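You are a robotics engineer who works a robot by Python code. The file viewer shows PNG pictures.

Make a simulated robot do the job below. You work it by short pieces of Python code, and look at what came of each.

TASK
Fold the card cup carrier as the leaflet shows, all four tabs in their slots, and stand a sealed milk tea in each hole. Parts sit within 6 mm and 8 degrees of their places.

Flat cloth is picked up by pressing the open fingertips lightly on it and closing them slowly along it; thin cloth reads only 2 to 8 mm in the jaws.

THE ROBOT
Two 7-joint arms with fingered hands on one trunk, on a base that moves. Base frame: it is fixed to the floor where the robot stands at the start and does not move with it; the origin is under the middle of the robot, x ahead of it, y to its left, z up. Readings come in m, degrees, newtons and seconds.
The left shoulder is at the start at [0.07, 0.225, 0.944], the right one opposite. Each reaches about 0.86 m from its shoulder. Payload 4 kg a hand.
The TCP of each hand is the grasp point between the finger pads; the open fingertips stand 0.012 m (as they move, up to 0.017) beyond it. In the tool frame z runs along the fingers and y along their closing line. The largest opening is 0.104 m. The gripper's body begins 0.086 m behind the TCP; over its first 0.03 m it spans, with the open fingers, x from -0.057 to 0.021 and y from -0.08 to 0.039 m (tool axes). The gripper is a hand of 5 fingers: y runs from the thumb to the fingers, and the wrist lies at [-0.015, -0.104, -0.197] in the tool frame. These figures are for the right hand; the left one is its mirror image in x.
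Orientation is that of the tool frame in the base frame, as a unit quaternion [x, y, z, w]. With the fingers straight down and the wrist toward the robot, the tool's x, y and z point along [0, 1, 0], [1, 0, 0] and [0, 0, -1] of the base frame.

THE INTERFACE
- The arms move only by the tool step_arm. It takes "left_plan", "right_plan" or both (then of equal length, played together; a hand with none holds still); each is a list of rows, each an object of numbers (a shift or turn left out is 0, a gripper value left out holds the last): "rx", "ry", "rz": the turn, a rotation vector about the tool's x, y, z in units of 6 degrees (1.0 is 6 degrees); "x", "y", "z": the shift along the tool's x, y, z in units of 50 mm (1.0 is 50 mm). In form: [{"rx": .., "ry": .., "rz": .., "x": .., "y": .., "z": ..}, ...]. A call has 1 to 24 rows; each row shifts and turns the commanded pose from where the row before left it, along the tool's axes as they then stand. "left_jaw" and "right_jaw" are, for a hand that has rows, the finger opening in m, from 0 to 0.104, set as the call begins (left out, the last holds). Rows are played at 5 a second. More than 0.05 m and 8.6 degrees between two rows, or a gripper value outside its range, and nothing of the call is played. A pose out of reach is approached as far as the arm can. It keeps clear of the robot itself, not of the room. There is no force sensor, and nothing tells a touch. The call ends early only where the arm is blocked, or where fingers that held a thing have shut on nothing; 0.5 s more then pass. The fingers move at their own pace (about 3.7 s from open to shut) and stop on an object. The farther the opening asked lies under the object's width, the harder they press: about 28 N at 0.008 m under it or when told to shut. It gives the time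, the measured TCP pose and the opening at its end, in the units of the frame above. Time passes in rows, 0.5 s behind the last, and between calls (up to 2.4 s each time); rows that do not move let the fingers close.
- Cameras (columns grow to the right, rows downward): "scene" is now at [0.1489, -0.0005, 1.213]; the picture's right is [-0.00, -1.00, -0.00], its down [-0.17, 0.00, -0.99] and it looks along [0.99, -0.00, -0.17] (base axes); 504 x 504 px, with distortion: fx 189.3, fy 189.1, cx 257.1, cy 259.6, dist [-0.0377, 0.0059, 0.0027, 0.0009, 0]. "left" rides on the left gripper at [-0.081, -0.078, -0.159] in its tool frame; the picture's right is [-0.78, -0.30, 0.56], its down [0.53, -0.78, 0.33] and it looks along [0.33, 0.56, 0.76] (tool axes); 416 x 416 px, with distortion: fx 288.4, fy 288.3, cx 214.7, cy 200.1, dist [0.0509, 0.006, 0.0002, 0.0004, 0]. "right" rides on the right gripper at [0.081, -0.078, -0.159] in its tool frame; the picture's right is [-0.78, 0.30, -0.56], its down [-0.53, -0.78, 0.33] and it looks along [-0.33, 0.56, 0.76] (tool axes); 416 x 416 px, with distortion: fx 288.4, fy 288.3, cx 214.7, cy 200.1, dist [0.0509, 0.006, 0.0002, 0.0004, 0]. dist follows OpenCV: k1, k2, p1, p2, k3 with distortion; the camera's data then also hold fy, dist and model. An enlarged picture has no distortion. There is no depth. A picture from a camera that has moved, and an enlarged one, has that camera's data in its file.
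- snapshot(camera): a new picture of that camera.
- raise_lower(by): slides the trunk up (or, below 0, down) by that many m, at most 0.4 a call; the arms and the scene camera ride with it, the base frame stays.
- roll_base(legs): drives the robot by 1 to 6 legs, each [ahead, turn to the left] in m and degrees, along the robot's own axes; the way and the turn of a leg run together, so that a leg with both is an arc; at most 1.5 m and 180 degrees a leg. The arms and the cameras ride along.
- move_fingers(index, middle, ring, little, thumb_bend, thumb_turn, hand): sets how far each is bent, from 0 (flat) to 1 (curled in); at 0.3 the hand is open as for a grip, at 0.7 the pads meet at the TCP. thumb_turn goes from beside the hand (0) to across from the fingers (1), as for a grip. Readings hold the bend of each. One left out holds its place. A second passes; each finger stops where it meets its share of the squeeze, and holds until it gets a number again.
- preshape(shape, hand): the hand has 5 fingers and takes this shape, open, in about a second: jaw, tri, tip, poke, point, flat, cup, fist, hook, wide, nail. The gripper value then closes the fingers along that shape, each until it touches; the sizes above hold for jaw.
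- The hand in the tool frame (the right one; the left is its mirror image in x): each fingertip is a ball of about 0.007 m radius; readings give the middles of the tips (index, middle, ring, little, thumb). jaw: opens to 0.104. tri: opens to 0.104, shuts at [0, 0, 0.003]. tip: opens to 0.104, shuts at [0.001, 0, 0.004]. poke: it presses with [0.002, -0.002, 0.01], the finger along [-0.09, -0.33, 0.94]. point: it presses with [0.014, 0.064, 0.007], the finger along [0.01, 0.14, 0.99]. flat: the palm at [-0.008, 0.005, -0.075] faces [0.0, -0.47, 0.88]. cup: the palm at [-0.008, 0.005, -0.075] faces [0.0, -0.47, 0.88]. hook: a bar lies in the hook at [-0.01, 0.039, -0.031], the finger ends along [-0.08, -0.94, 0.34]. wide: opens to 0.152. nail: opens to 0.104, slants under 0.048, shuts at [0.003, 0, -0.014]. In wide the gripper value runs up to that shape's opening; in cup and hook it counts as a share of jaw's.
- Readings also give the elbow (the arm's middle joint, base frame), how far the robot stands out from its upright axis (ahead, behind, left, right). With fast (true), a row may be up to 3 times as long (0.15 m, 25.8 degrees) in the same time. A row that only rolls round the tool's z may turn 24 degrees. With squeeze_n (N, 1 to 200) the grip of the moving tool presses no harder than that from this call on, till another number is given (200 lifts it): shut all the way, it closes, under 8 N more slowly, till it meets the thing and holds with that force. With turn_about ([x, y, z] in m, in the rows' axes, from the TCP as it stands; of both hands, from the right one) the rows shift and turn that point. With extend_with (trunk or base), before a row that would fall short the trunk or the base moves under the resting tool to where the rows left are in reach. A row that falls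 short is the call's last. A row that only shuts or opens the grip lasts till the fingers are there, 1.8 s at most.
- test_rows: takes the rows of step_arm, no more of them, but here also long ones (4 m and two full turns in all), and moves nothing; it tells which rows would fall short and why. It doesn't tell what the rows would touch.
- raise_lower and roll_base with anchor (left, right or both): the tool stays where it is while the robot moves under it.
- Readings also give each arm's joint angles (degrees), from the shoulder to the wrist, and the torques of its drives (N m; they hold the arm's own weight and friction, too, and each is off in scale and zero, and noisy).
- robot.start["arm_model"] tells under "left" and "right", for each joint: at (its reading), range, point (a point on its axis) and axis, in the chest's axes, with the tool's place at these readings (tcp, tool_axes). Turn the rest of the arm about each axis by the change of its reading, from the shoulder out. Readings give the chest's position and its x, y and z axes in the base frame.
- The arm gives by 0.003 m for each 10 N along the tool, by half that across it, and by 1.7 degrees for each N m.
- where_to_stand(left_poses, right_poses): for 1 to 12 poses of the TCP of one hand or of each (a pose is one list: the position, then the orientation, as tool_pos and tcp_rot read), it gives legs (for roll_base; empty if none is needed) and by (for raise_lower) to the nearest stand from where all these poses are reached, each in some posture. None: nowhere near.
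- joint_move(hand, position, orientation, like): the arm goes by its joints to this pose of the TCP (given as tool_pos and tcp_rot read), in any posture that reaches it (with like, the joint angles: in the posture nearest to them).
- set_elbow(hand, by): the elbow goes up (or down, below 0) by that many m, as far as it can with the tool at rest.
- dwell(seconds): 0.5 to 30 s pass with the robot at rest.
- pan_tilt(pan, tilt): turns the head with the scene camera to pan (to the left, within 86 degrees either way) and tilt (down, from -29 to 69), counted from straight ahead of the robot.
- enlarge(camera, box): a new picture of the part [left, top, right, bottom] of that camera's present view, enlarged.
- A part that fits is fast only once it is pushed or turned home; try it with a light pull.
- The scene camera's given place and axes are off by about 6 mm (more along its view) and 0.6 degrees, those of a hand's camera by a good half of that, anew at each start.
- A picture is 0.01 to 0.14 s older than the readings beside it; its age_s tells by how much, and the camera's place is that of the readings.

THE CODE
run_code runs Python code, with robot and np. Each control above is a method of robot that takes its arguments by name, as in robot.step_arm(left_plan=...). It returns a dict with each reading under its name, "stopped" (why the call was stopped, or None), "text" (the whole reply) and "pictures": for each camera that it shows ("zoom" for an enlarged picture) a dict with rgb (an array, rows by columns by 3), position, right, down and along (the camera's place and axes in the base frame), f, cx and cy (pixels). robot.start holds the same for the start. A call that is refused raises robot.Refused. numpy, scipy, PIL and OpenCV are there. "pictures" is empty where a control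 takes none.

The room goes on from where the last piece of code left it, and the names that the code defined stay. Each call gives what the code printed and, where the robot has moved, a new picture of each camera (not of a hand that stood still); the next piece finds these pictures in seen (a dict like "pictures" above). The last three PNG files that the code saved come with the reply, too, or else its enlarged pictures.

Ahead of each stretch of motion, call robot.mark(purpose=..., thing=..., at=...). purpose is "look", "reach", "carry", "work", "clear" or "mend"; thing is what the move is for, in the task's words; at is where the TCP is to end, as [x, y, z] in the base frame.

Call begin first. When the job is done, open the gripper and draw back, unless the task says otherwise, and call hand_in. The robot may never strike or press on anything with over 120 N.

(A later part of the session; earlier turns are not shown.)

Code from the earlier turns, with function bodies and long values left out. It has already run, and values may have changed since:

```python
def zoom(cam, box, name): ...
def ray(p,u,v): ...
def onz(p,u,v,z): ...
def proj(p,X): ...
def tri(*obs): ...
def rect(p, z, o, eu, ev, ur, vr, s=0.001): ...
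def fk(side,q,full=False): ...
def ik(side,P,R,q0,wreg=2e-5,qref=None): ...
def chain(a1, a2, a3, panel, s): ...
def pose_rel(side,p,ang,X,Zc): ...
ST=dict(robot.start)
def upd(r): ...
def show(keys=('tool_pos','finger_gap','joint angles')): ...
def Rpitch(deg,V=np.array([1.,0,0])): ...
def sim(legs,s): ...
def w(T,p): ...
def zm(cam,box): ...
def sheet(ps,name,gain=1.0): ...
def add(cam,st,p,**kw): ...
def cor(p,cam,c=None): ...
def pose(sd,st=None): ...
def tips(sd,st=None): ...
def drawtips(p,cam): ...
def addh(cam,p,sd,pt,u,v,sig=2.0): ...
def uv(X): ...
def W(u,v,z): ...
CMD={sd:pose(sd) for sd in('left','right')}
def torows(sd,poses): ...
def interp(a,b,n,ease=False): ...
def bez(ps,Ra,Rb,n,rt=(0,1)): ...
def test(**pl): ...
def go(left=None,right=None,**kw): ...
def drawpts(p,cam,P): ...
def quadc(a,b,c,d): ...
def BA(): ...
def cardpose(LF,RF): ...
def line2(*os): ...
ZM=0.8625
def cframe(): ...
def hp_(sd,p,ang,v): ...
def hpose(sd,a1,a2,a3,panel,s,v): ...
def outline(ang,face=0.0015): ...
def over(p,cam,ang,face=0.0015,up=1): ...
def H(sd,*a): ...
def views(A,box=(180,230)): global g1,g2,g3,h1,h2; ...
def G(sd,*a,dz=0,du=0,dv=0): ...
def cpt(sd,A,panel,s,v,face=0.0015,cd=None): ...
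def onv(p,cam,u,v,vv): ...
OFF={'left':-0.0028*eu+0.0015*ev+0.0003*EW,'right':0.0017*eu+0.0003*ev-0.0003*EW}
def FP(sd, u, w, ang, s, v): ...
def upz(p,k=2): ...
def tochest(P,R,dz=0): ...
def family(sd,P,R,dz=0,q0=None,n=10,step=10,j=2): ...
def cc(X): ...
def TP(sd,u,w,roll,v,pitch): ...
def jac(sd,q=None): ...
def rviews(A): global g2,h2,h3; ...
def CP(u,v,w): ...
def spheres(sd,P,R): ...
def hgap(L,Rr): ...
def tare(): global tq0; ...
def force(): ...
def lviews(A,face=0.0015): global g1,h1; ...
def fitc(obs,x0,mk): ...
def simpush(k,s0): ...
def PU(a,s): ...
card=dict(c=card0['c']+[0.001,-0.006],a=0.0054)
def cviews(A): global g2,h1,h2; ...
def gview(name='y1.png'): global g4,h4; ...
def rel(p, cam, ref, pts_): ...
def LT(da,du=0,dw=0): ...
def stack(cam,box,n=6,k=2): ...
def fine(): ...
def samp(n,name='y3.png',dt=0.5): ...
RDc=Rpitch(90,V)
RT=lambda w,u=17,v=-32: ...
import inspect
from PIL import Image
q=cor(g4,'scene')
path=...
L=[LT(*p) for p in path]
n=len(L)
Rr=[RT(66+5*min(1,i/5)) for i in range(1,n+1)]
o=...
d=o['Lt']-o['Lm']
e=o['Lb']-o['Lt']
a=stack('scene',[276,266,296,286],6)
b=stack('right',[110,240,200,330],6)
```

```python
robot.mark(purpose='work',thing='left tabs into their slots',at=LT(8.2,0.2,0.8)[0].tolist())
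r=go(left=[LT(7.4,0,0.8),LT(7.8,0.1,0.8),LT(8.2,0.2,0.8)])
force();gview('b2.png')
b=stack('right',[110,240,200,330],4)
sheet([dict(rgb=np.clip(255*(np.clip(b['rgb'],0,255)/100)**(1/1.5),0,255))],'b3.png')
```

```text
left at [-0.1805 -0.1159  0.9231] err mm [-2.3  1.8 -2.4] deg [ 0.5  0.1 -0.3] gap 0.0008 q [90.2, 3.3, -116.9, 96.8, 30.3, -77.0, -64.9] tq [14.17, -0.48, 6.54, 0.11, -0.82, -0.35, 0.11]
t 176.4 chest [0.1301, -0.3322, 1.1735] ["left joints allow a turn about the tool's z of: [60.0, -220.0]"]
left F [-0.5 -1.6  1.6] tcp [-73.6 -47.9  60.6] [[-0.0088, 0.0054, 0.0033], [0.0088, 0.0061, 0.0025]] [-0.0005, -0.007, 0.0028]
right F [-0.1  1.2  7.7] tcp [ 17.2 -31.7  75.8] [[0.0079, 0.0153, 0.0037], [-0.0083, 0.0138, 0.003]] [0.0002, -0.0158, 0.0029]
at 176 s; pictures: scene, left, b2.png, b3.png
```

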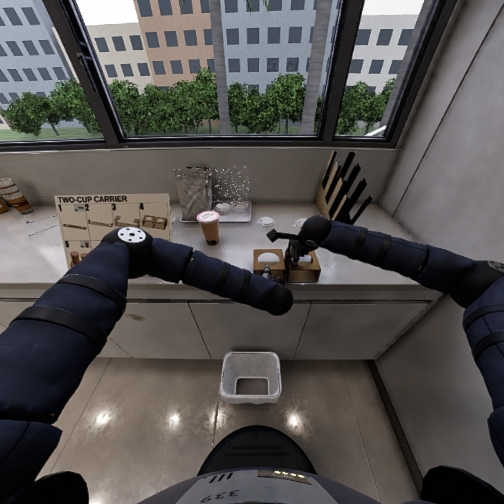

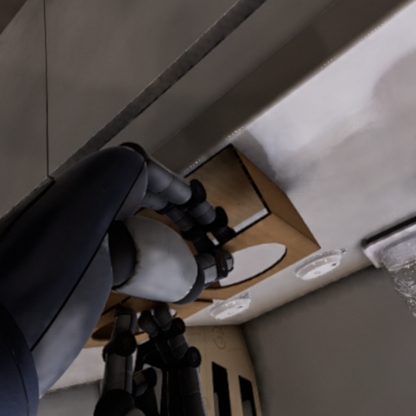

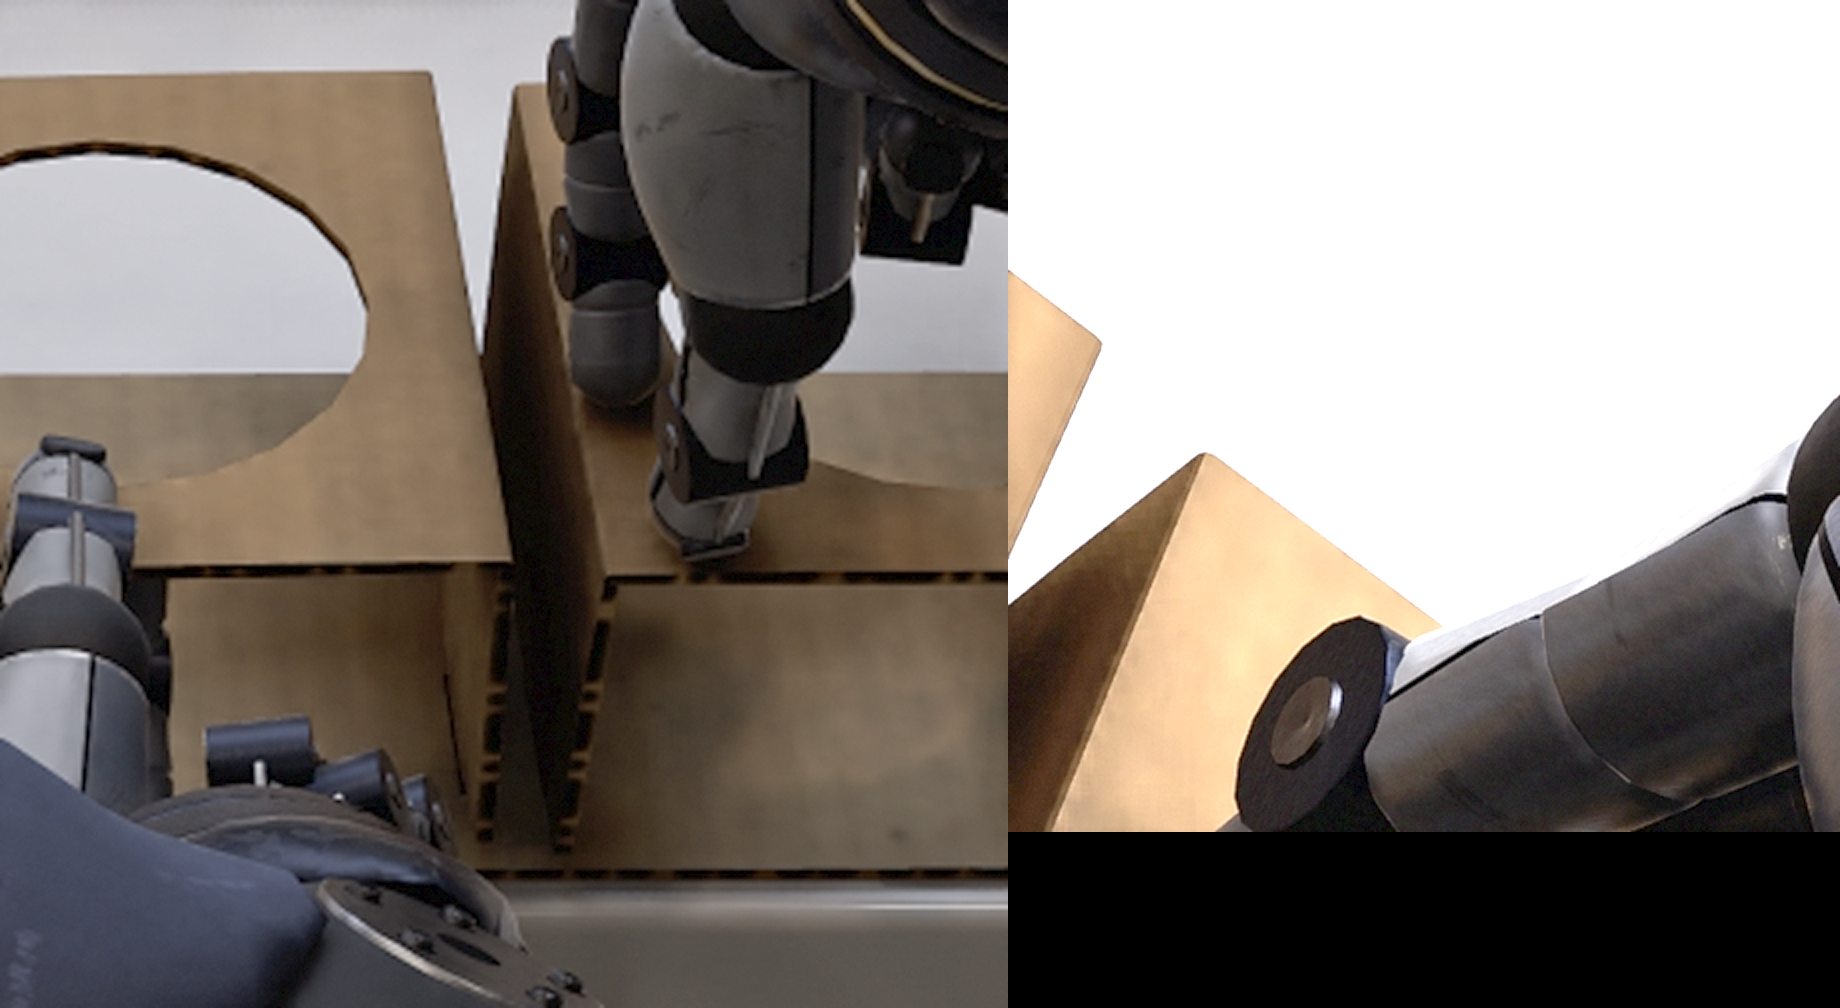

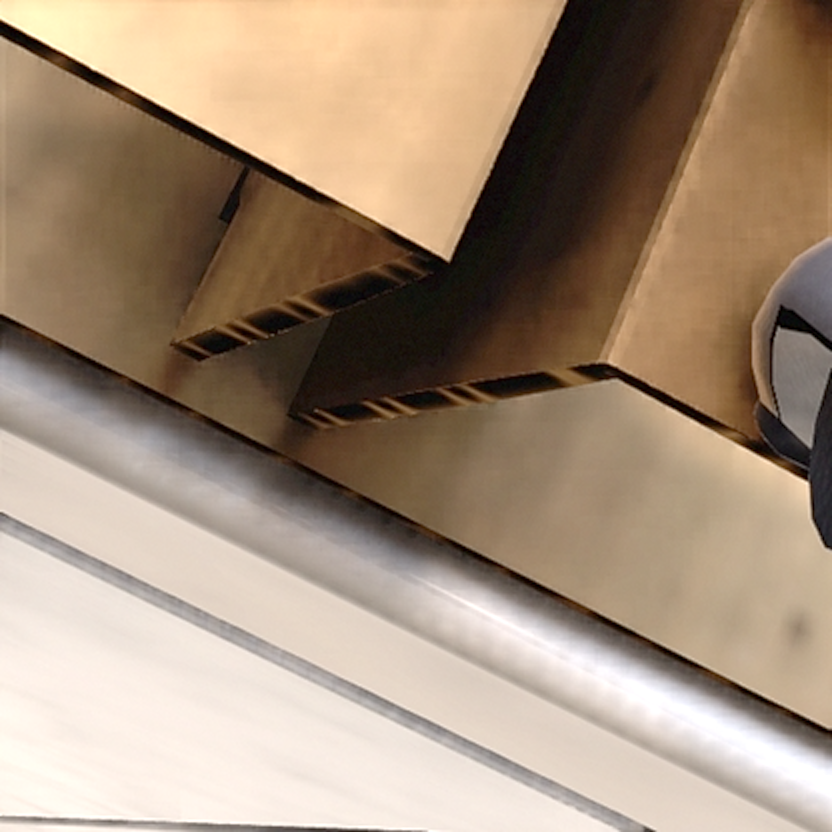

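```python
o=rel(g4,'scene',(564,854),dict(Lb=(485,843,-53.2),Lt=(504,567,-56),Lm=(140,573,-56),Rt=(612,581,-56),Rm=(1000,577,-56)))
d=o['Lt']-o['Lm'];e=o['Lb']-o['Lt'];print('top tilt',np.degrees(np.arctan2(d[1],d[0])),'wall',np.degrees(np.arctan2(e[0],-e[1])),np.linalg.norm(e))
w=stack('scene',[244,226,328,310],3)
sheet([w],'b4.png',1.5)
```

```text
scene dv 1.3 ref [5.7 1.5] {'Lb': array([-5.9,  4. ]), 'Lt': array([-9.4, 65.5]), 'Lm': array([-61.1,  64.2]), 'Rt': array([ 6.2, 62.7]), 'Rm': array([61.4, 63.6])}
top tilt 1.44040272924438 wall 3.2572219406669563 61.5995129850878
code26:8: RuntimeWarning: invalid value encountered in power
  Image.fromarray(np.clip(255*(o/255)**(1/gain),0,255).astype(np.uint8)).save(name)
code26:8: RuntimeWarning: invalid value encountered in cast
  Image.fromarray(np.clip(255*(o/255)**(1/gain),0,255).astype(np.uint8)).save(name)
at 176 s; pictures: b4.png
```

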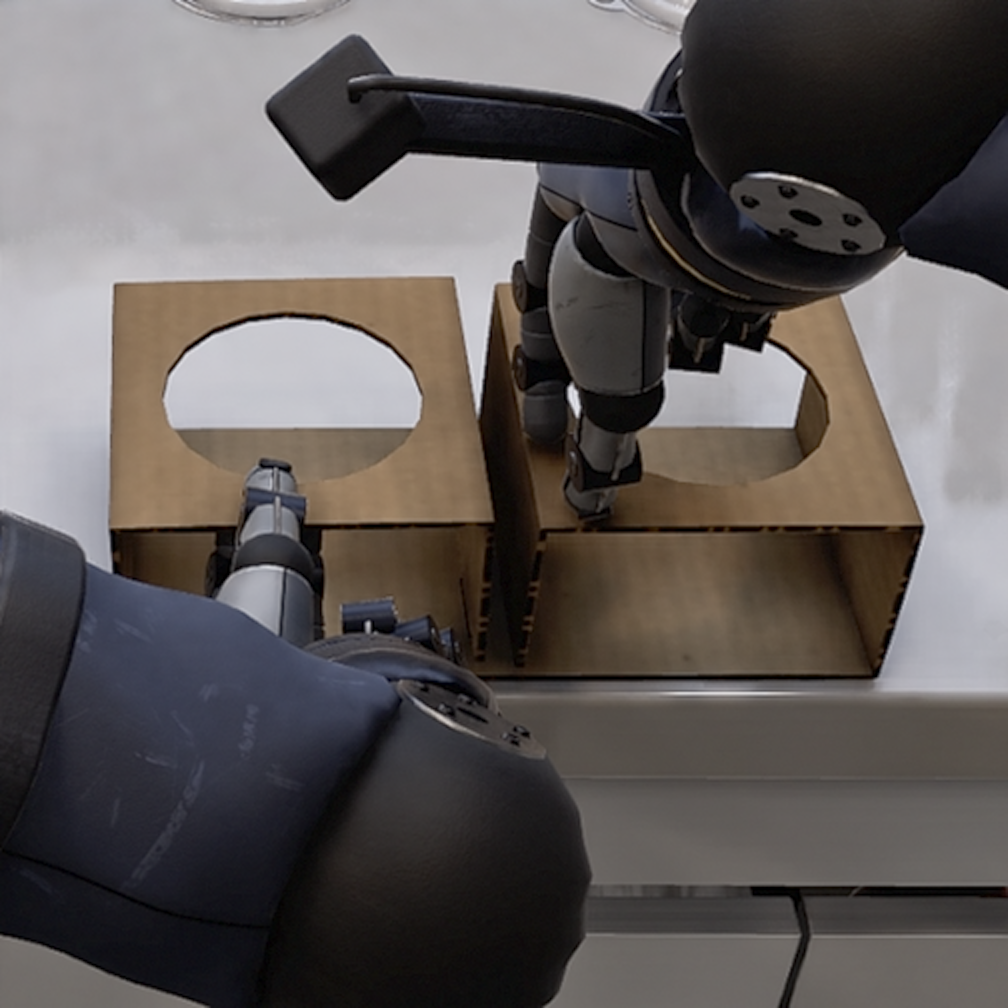

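```python
robot.mark(purpose='work',thing='left tabs into their slots',at=LT(8.5,2.8,0.8)[0].tolist())
r=go(left=[LT(8.35,0.8,0.8),LT(8.45,1.5,0.8),LT(8.5,2.2,0.8),LT(8.5,2.8,0.8)])
force();gview('b5.png')
b=stack('right',[110,240,200,330],4)
sheet([dict(rgb=np.clip(255*(np.clip(b['rgb'],0,255)/100)**(1/1.5),0,255))],'b6.png')
```

```text
left at [-0.1784 -0.1152  0.9262] err mm [-2.9  2.5  0.9] deg [ 0.5 -0.  -0.1] gap 0.0014 q [90.1, 2.8, -117.0, 96.3, 30.6, -77.4, -65.3] tq [14.32, -1.61, 7.59, 1.08, -0.99, 0.4, -0.07]
t 177.7 chest [0.1299, -0.3317, 1.1736] ["left joints allow a turn about the tool's z of: [60.0, -220.0]"]
left F [-3.8 -1.4  1.8] tcp [-71.5 -47.2  63.7] [[-0.0088, 0.0054, 0.0033], [0.0088, 0.0061, 0.0025]] [-0.0005, -0.007, 0.0028]
right F [0.5 1.8 7.4] tcp [ 17.5 -31.4  76. ] [[0.0086, 0.0142, 0.0046], [-0.0083, 0.0138, 0.003]] [0.0001, -0.0157, 0.0031]
at 178 s; pictures: scene, left, b5.png, b6.png
```

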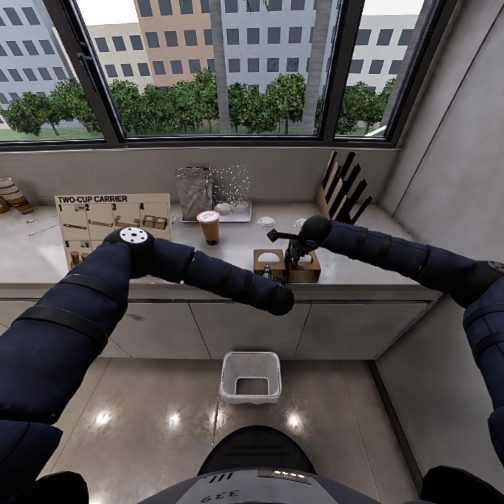

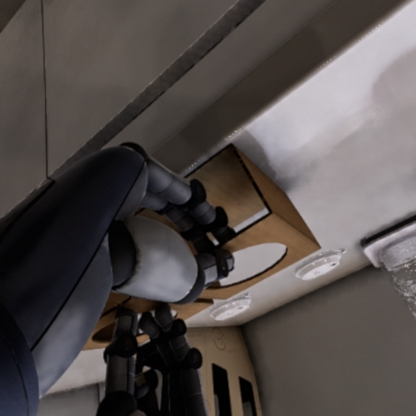

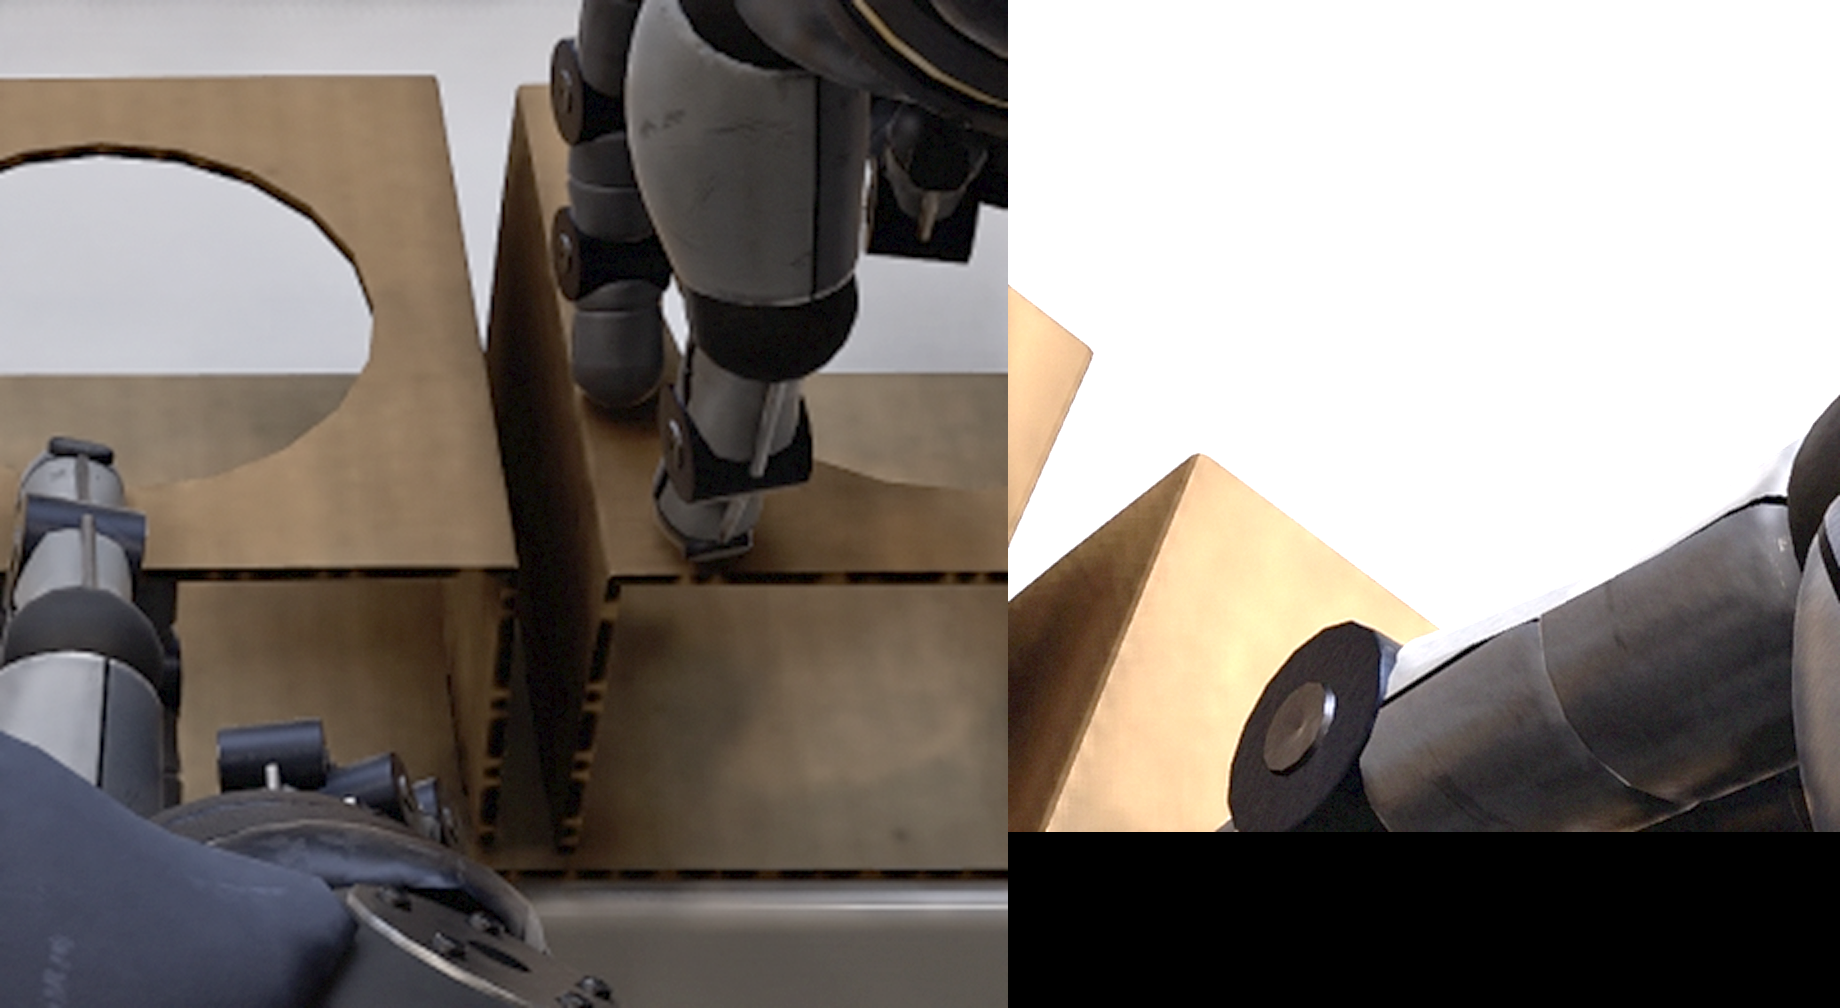

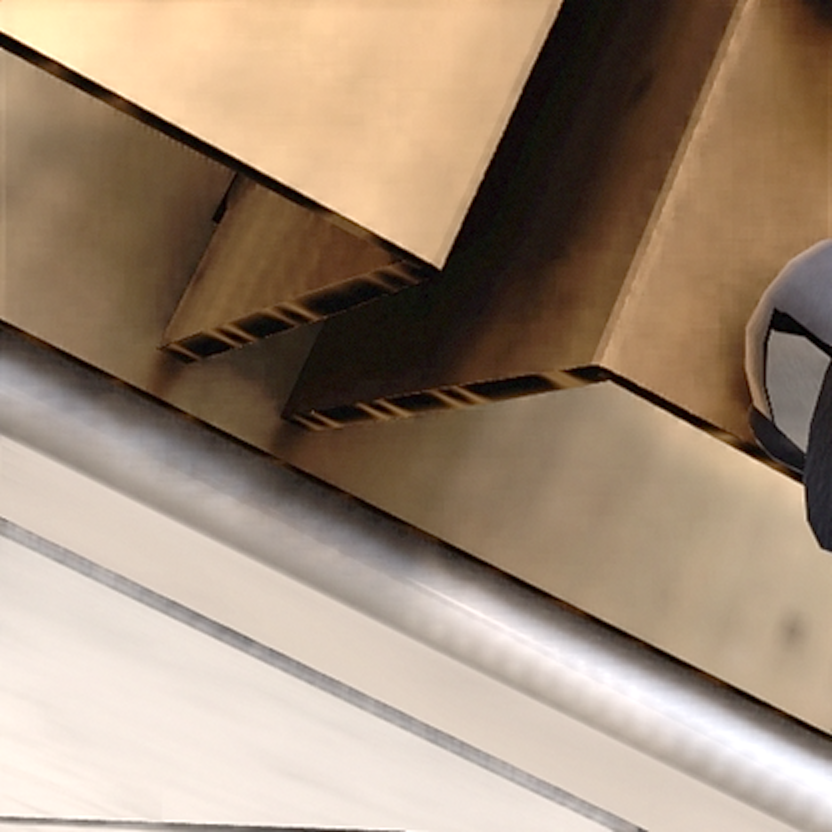

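```python
o=rel(g4,'scene',(567,854),dict(Lb=(487,848,-53.2),Lt=(509,573,-56),Rt=(615,581,-56)))
print([cc(np.array(t)) for t in tips('right')],cc(pose('right')[0]))
for u in (17,0,-21):
    print(u,hgap(LT(9.3,0.8,0.8),RT(76,u,-33)))
print(OFF)
print(RDc)
```

```text
scene dv 1.3 ref [5.7 1.5] {'Lb': array([-6. ,  2.8]), 'Lt': array([-9.1, 64.3]), 'Rt': array([ 6.2, 62.7])}
[array([  8.9, -17.2,  71.4]), array([ 25.8, -17.7,  72.9]), array([ 42. , -38.1, 132.1]), array([ 53.6, -39.1, 137.3]), array([ 17.3, -47.1,  73. ])] [ 17.5 -31.4  76. ]
17 (57, (5, 7))
0 (47, (5, 7))
-21 (30, (7, 7))
{'left': array([0.001 , 0.0033, 0.0005]), 'right': array([ 0.    , -0.0005,  0.    ])}
[[-0.0786  0.9969  0.    ]
 [ 0.9969  0.0786  0.    ]
 [ 0.      0.     -1.    ]]
at 178 s; pictures: none, as the robot has not moved
```

```python
robot.mark(purpose='work',thing='press the left tabs home in their slots',at=RT(75,-19,-33)[0].tolist())
Rr=[RT(77,17,-32),RT(83,13,-32),RT(86,3,-32.5),RT(86,-9,-33),RT(83,-17,-33),RT(79,-19,-33),RT(76,-19,-33),RT(73,-19,-33),RT(70,-19,-33),RT(67.5,-19,-33),RT(66,-19,-33)]
n=len(Rr)
L=[LT(8.5+1.0*i/n,2.8-2.2*min(1,i/2),0.8) for i in range(1,n+1)]
r=go(left=L,right=Rr)
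force();gview('b7.png')
a=stack('scene',[276,266,296,286],6)
sheet([dict(rgb=np.clip(255*(np.clip(a['rgb'],0,255)/160)**(1/1.5),0,255))],'b8.png')
```

```text
left at [-0.178  -0.1157  0.9253] err mm [-0.2  2.   0.8] deg [ 0.2  0.1 -0.1] gap 0.0014 q [90.2, 2.7, -117.1, 96.0, 31.2, -77.1, -66.2] tq [13.95, 0.41, 6.21, 0.83, -0.28, -0.79, 0.16]
right at [-0.1254 -0.1009  0.9385] err mm [ 0.7 -0.2 10. ] deg [0.3 0.7 0.1] gap 0.0144 q [80.1, 31.4, -83.4, 96.0, 48.4, -76.5, 68.0] tq [8.77, -0.6, 1.29, 0.49, 0.38, -0.08, -0.05]
t 180.4 chest [0.1283, -0.3334, 1.1744] ["left joints allow a turn about the tool's z of: [60.0, -220.0]", "right joints allow a turn about the tool's z of: [120.0, -140.0]"]
left F [2.1 1.7 1. ] tcp [-71.  -47.7  62.8] [[-0.0088, 0.0054, 0.0033], [0.0088, 0.0061, 0.0025]] [0.0005, -0.0084, 0.0028]
right F [ 1.7 -1.7 15.5] tcp [-18.3 -33.2  76. ] [[0.0086, 0.0142, 0.0046], [-0.0083, 0.0138, 0.003]] [0.0, -0.0148, 0.0026]
at 180 s; pictures: scene, right, left, b7.png, b8.png
```

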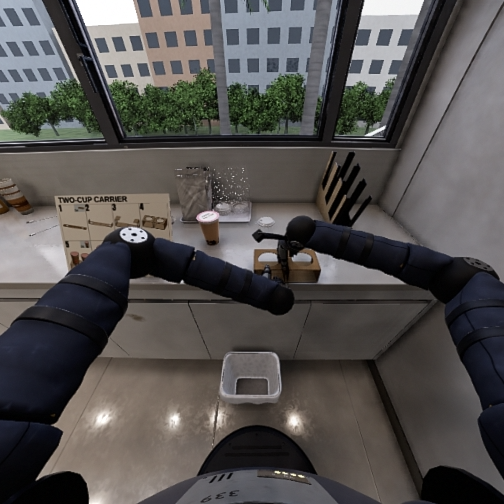

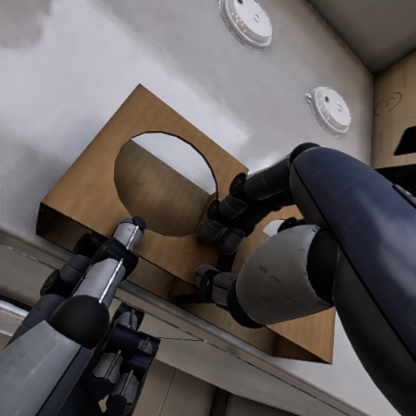

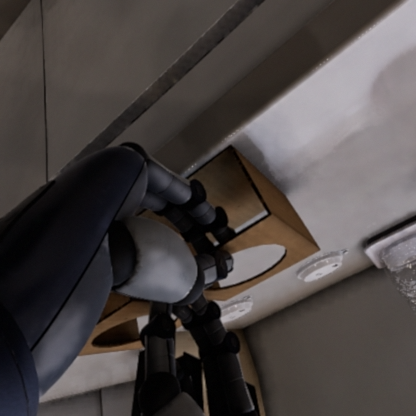

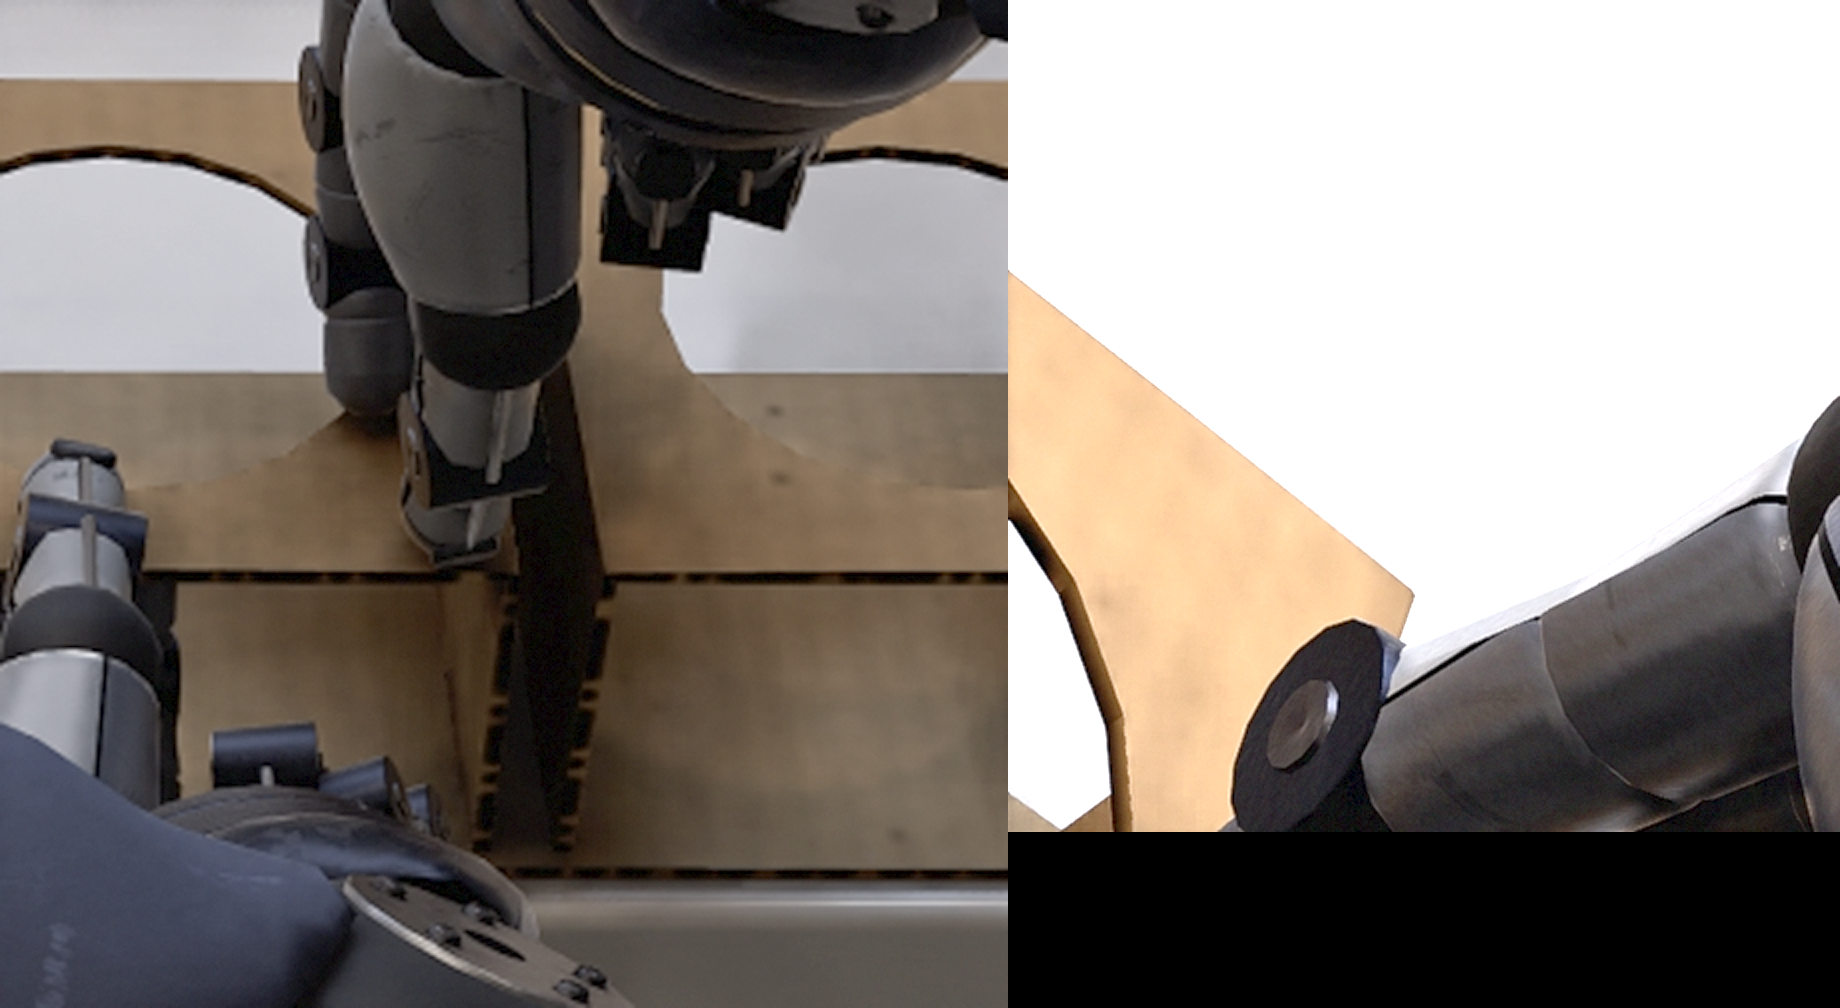

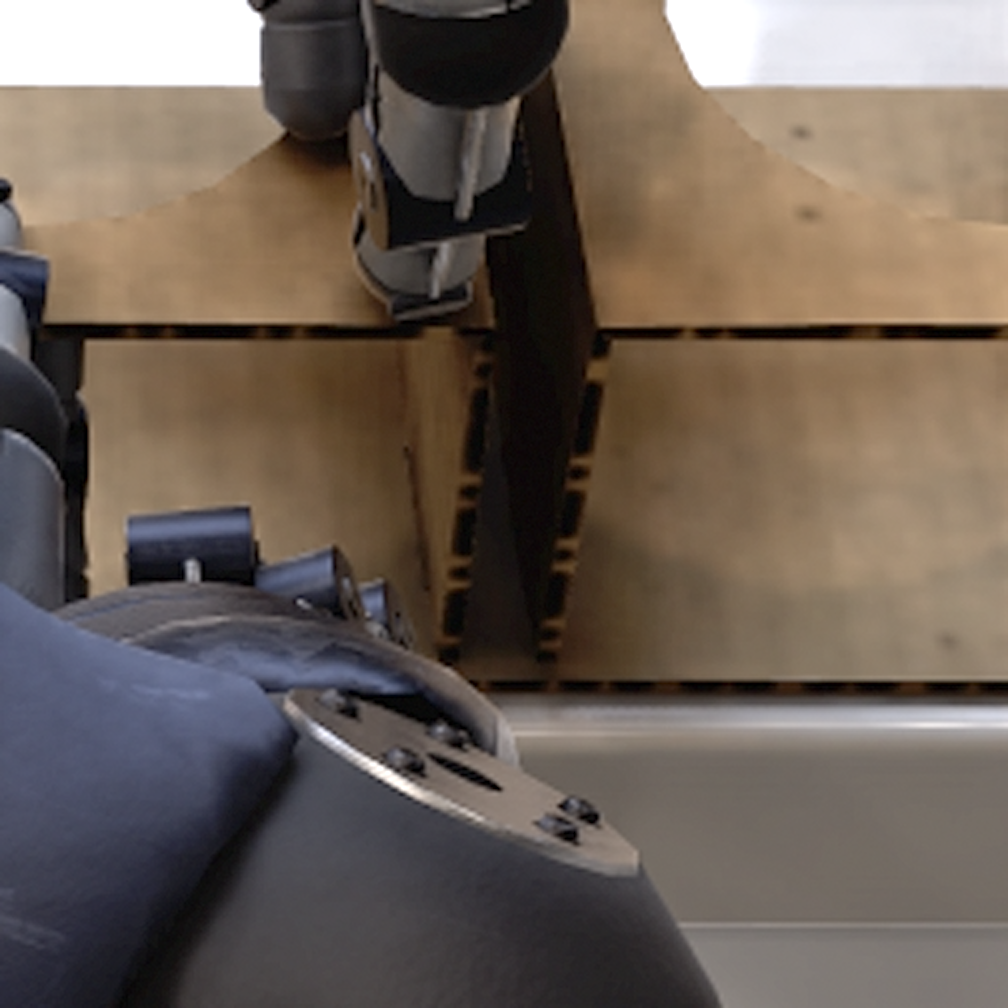

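```python
o=rel(g4,'scene',(563,853),dict(Lb=(483,854,-53.2),Lt=(509,579,-56),Rt=(611,580,-56)))
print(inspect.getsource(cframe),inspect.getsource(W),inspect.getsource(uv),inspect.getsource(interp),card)
P0,R0=LT(9.3,0.6,0.8);O_,U_,V_=cframe()
dP=0.070*U_+0.055*V_;up=np.array([0,0,1.])
Lp=[(P0,R0)]*4+[(P0+0.002*up,R0),(P0+0.004*up,R0),(P0+0.005*up,R0)]
for t in np.arange(1,11)/10:
    s=3*t*t-2*t**3;Lp.append((P0+0.005*up+s*dP,R0))
Lp+=[(P0+dP+0.0025*up,R0),(P0+dP,R0)]
Pr=CMD['right'][0]
Rp=[RT(74,-19,-33),RT(86,-19,-33)]+bez([CP(-19,-33,86),CP(-10,-33,190),CP(120,-60,230),CP(200,-170,240)],RDc,RDc,len(Lp)-2)
print([hgap(a,b)[0] for a,b in zip(Lp,Rp)])
r=test(left=Lp,right=Rp)
print(tochest(*Rp[-1])[0]);print({k:v for k,v in ST.items() if 'elbow' in k or 'stands' in k or 'base' in k})
print([k for k in ST])
```

```text
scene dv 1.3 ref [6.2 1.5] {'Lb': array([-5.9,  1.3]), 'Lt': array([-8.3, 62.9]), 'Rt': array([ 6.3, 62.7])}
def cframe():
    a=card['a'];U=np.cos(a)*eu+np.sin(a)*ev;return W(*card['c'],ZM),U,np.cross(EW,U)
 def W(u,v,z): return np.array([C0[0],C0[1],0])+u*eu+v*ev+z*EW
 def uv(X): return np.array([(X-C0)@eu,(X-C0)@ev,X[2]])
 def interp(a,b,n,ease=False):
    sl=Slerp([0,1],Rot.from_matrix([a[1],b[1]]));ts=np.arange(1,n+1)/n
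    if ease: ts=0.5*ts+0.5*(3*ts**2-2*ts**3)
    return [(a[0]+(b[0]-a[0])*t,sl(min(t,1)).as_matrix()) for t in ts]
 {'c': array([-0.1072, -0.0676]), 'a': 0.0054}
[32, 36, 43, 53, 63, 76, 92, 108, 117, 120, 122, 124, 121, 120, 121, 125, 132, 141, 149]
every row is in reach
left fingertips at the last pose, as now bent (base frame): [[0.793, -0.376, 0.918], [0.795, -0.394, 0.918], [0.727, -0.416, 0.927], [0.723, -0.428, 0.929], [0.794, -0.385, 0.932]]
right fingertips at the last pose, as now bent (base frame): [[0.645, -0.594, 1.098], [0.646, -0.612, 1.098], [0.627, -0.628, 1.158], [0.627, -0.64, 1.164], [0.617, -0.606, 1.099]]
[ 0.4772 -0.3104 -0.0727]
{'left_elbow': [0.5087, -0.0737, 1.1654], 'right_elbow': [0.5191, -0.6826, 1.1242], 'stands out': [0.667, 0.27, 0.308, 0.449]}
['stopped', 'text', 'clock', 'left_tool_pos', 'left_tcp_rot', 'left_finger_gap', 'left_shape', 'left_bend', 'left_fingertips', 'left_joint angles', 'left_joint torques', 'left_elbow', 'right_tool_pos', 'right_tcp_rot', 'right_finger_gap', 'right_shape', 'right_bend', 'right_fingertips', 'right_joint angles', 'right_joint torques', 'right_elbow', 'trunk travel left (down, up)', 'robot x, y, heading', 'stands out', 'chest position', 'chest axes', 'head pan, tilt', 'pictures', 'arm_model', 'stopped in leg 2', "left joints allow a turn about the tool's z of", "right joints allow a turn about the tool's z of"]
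at 180 s; pictures: scene
```

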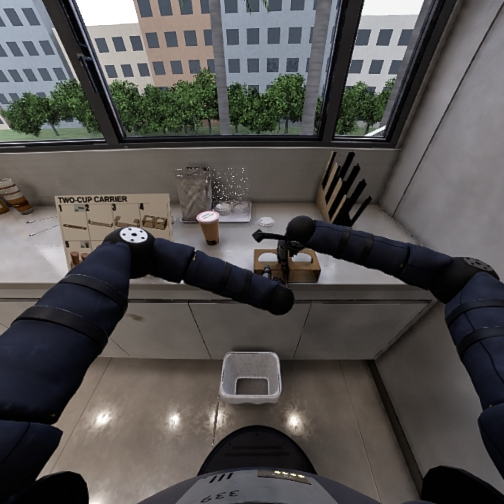

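```python
c,rr=spheres('left',*Lp[-1])
for a,b in zip(c,rr): print(uv(a).round(3),b,'low',round(a[2]-b-0.861,3))
print(R0.round(3))
```

```text
[-0.194 -0.235  1.009] 0.025 low 0.123
[-0.157 -0.234  1.007] 0.012 low 0.134
[-0.091 -0.261  1.025] 0.05 low 0.114
[-0.092 -0.216  0.992] 0.045 low 0.086
[-0.09  -0.173  0.953] 0.04 low 0.052
[-0.091 -0.132  0.913] 0.038 low 0.014
[-0.108 -0.123  0.964] 0.02 low 0.083
[-0.108 -0.088  0.946] 0.013 low 0.072
[-0.096 -0.092  0.899] 0.028 low 0.01
[[ 0.079  0.017  0.997]
 [-0.997  0.007  0.079]
 [-0.005 -1.     0.017]]
at 180 s; pictures: none, as the robot has not moved
```

```python
robot.mark(purpose='carry',thing='card cup carrier (light pull check, back from the edge)',at=Lp[-1][0].tolist())
r=go(left=Lp,right=Rp)
force()
w=stack('scene',[258,212,342,296],3);w['rgb']=np.clip(w['rgb'],0,255)
sheet([w],'b9.png',1.5)
```

```text
left at [-0.1102 -0.0598  0.9244] err mm [-2.1  2.5 -0.3] deg [0.1 0.2 0.1] gap 0.0011 q [75.3, -5.9, -98.6, 72.1, 22.5, -75.4, -87.2] tq [14.06, -2.12, 5.93, 2.06, -0.38, -0.05, 0.08]
right at [ 0.0949 -0.2357  1.1026] err mm [1.1 0.8 0.1] deg [ 0.4  0.4 -0.1] gap 0.0156 q [94.0, 74.7, -68.8, 122.3, 77.4, -85.6, 47.0] tq [9.1, -1.35, 6.31, -1.78, -0.4, 0.39, -0.06]
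t 184.8 chest [0.1303, -0.3324, 1.1744] ["left joints allow a turn about the tool's z of: [30.0, -100.0]", "right joints allow a turn about the tool's z of: [140.0, -200.0]"]
left F [-1.9  2.7  1.2] tcp [-3.   7.8 61.9] [[-0.0088, 0.0054, 0.0033], [0.0088, 0.0061, 0.0025]] [0.0001, -0.0086, 0.0018]
right F [ 1.1 -6.4 11.2] tcp [ 201.1 -169.2  240.1] [[0.0086, 0.0142, 0.0046], [-0.0083, 0.0138, 0.003]] [-0.0003, -0.0153, 0.0033]
at 185 s; pictures: scene, right, left, b9.png
```

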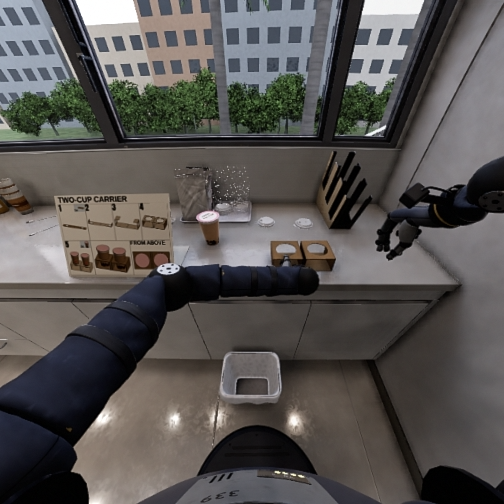

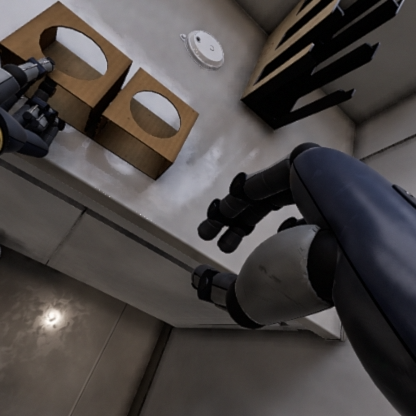

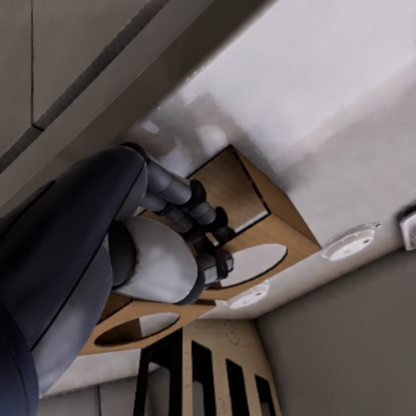

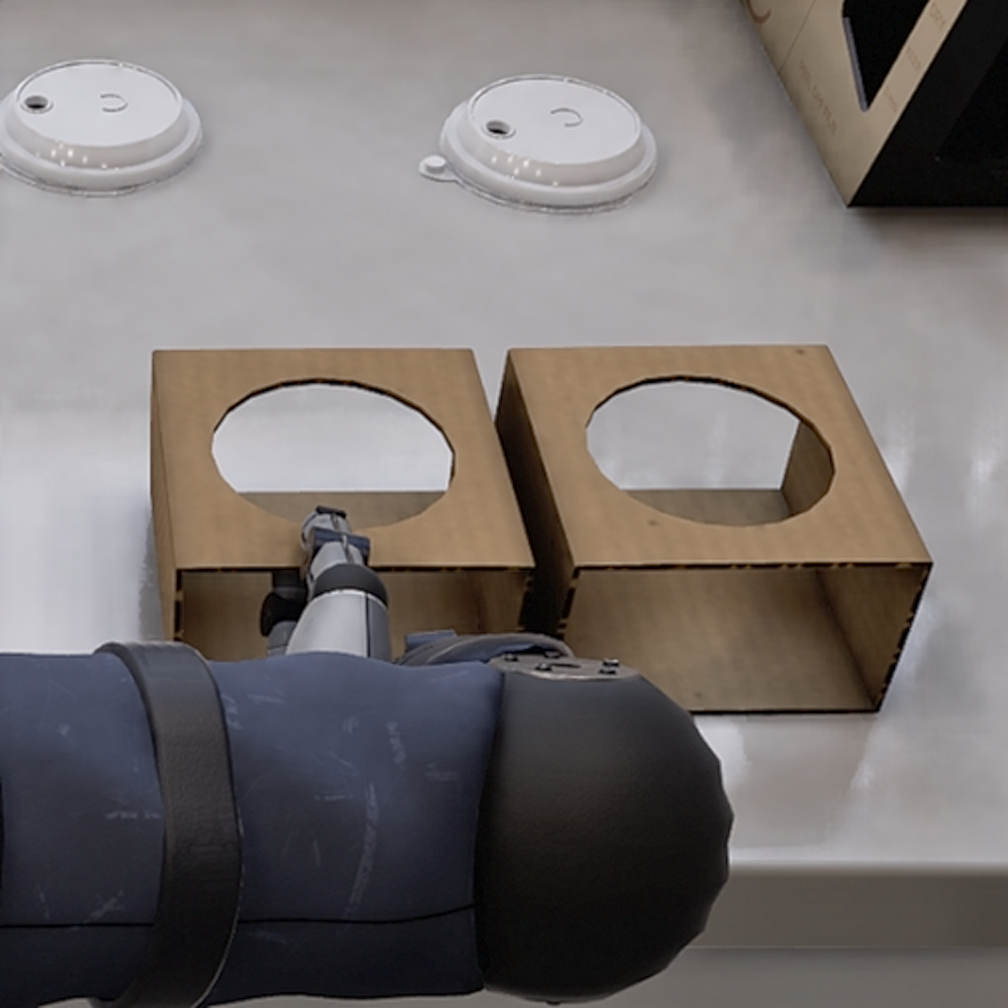

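```python
l=upz(zm('scene',[52,175,178,301]));Image.fromarray(l['rgb']).save('c1.png')
sp=robot.start['pictures'];print(sp.keys())
sheet([upz(sp['scene']),upz(sp['left'])],'c2.png',1.2)
a=upz(zm('scene',[165,160,261,256]));b=upz(zm('scene',[0,160,96,256]));sheet([b,a],'c3.png',1.2)
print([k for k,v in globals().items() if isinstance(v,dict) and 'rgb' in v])
```

```text
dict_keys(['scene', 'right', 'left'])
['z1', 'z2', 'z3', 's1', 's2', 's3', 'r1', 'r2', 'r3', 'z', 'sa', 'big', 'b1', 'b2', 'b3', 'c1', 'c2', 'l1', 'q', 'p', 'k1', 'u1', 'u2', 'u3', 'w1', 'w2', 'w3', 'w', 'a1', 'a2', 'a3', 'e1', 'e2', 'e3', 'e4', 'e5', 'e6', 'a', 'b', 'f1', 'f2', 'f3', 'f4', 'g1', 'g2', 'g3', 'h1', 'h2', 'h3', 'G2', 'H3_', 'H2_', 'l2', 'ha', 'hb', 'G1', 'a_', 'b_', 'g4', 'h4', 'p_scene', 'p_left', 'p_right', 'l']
at 185 s; pictures: c1.png, c2.png
```

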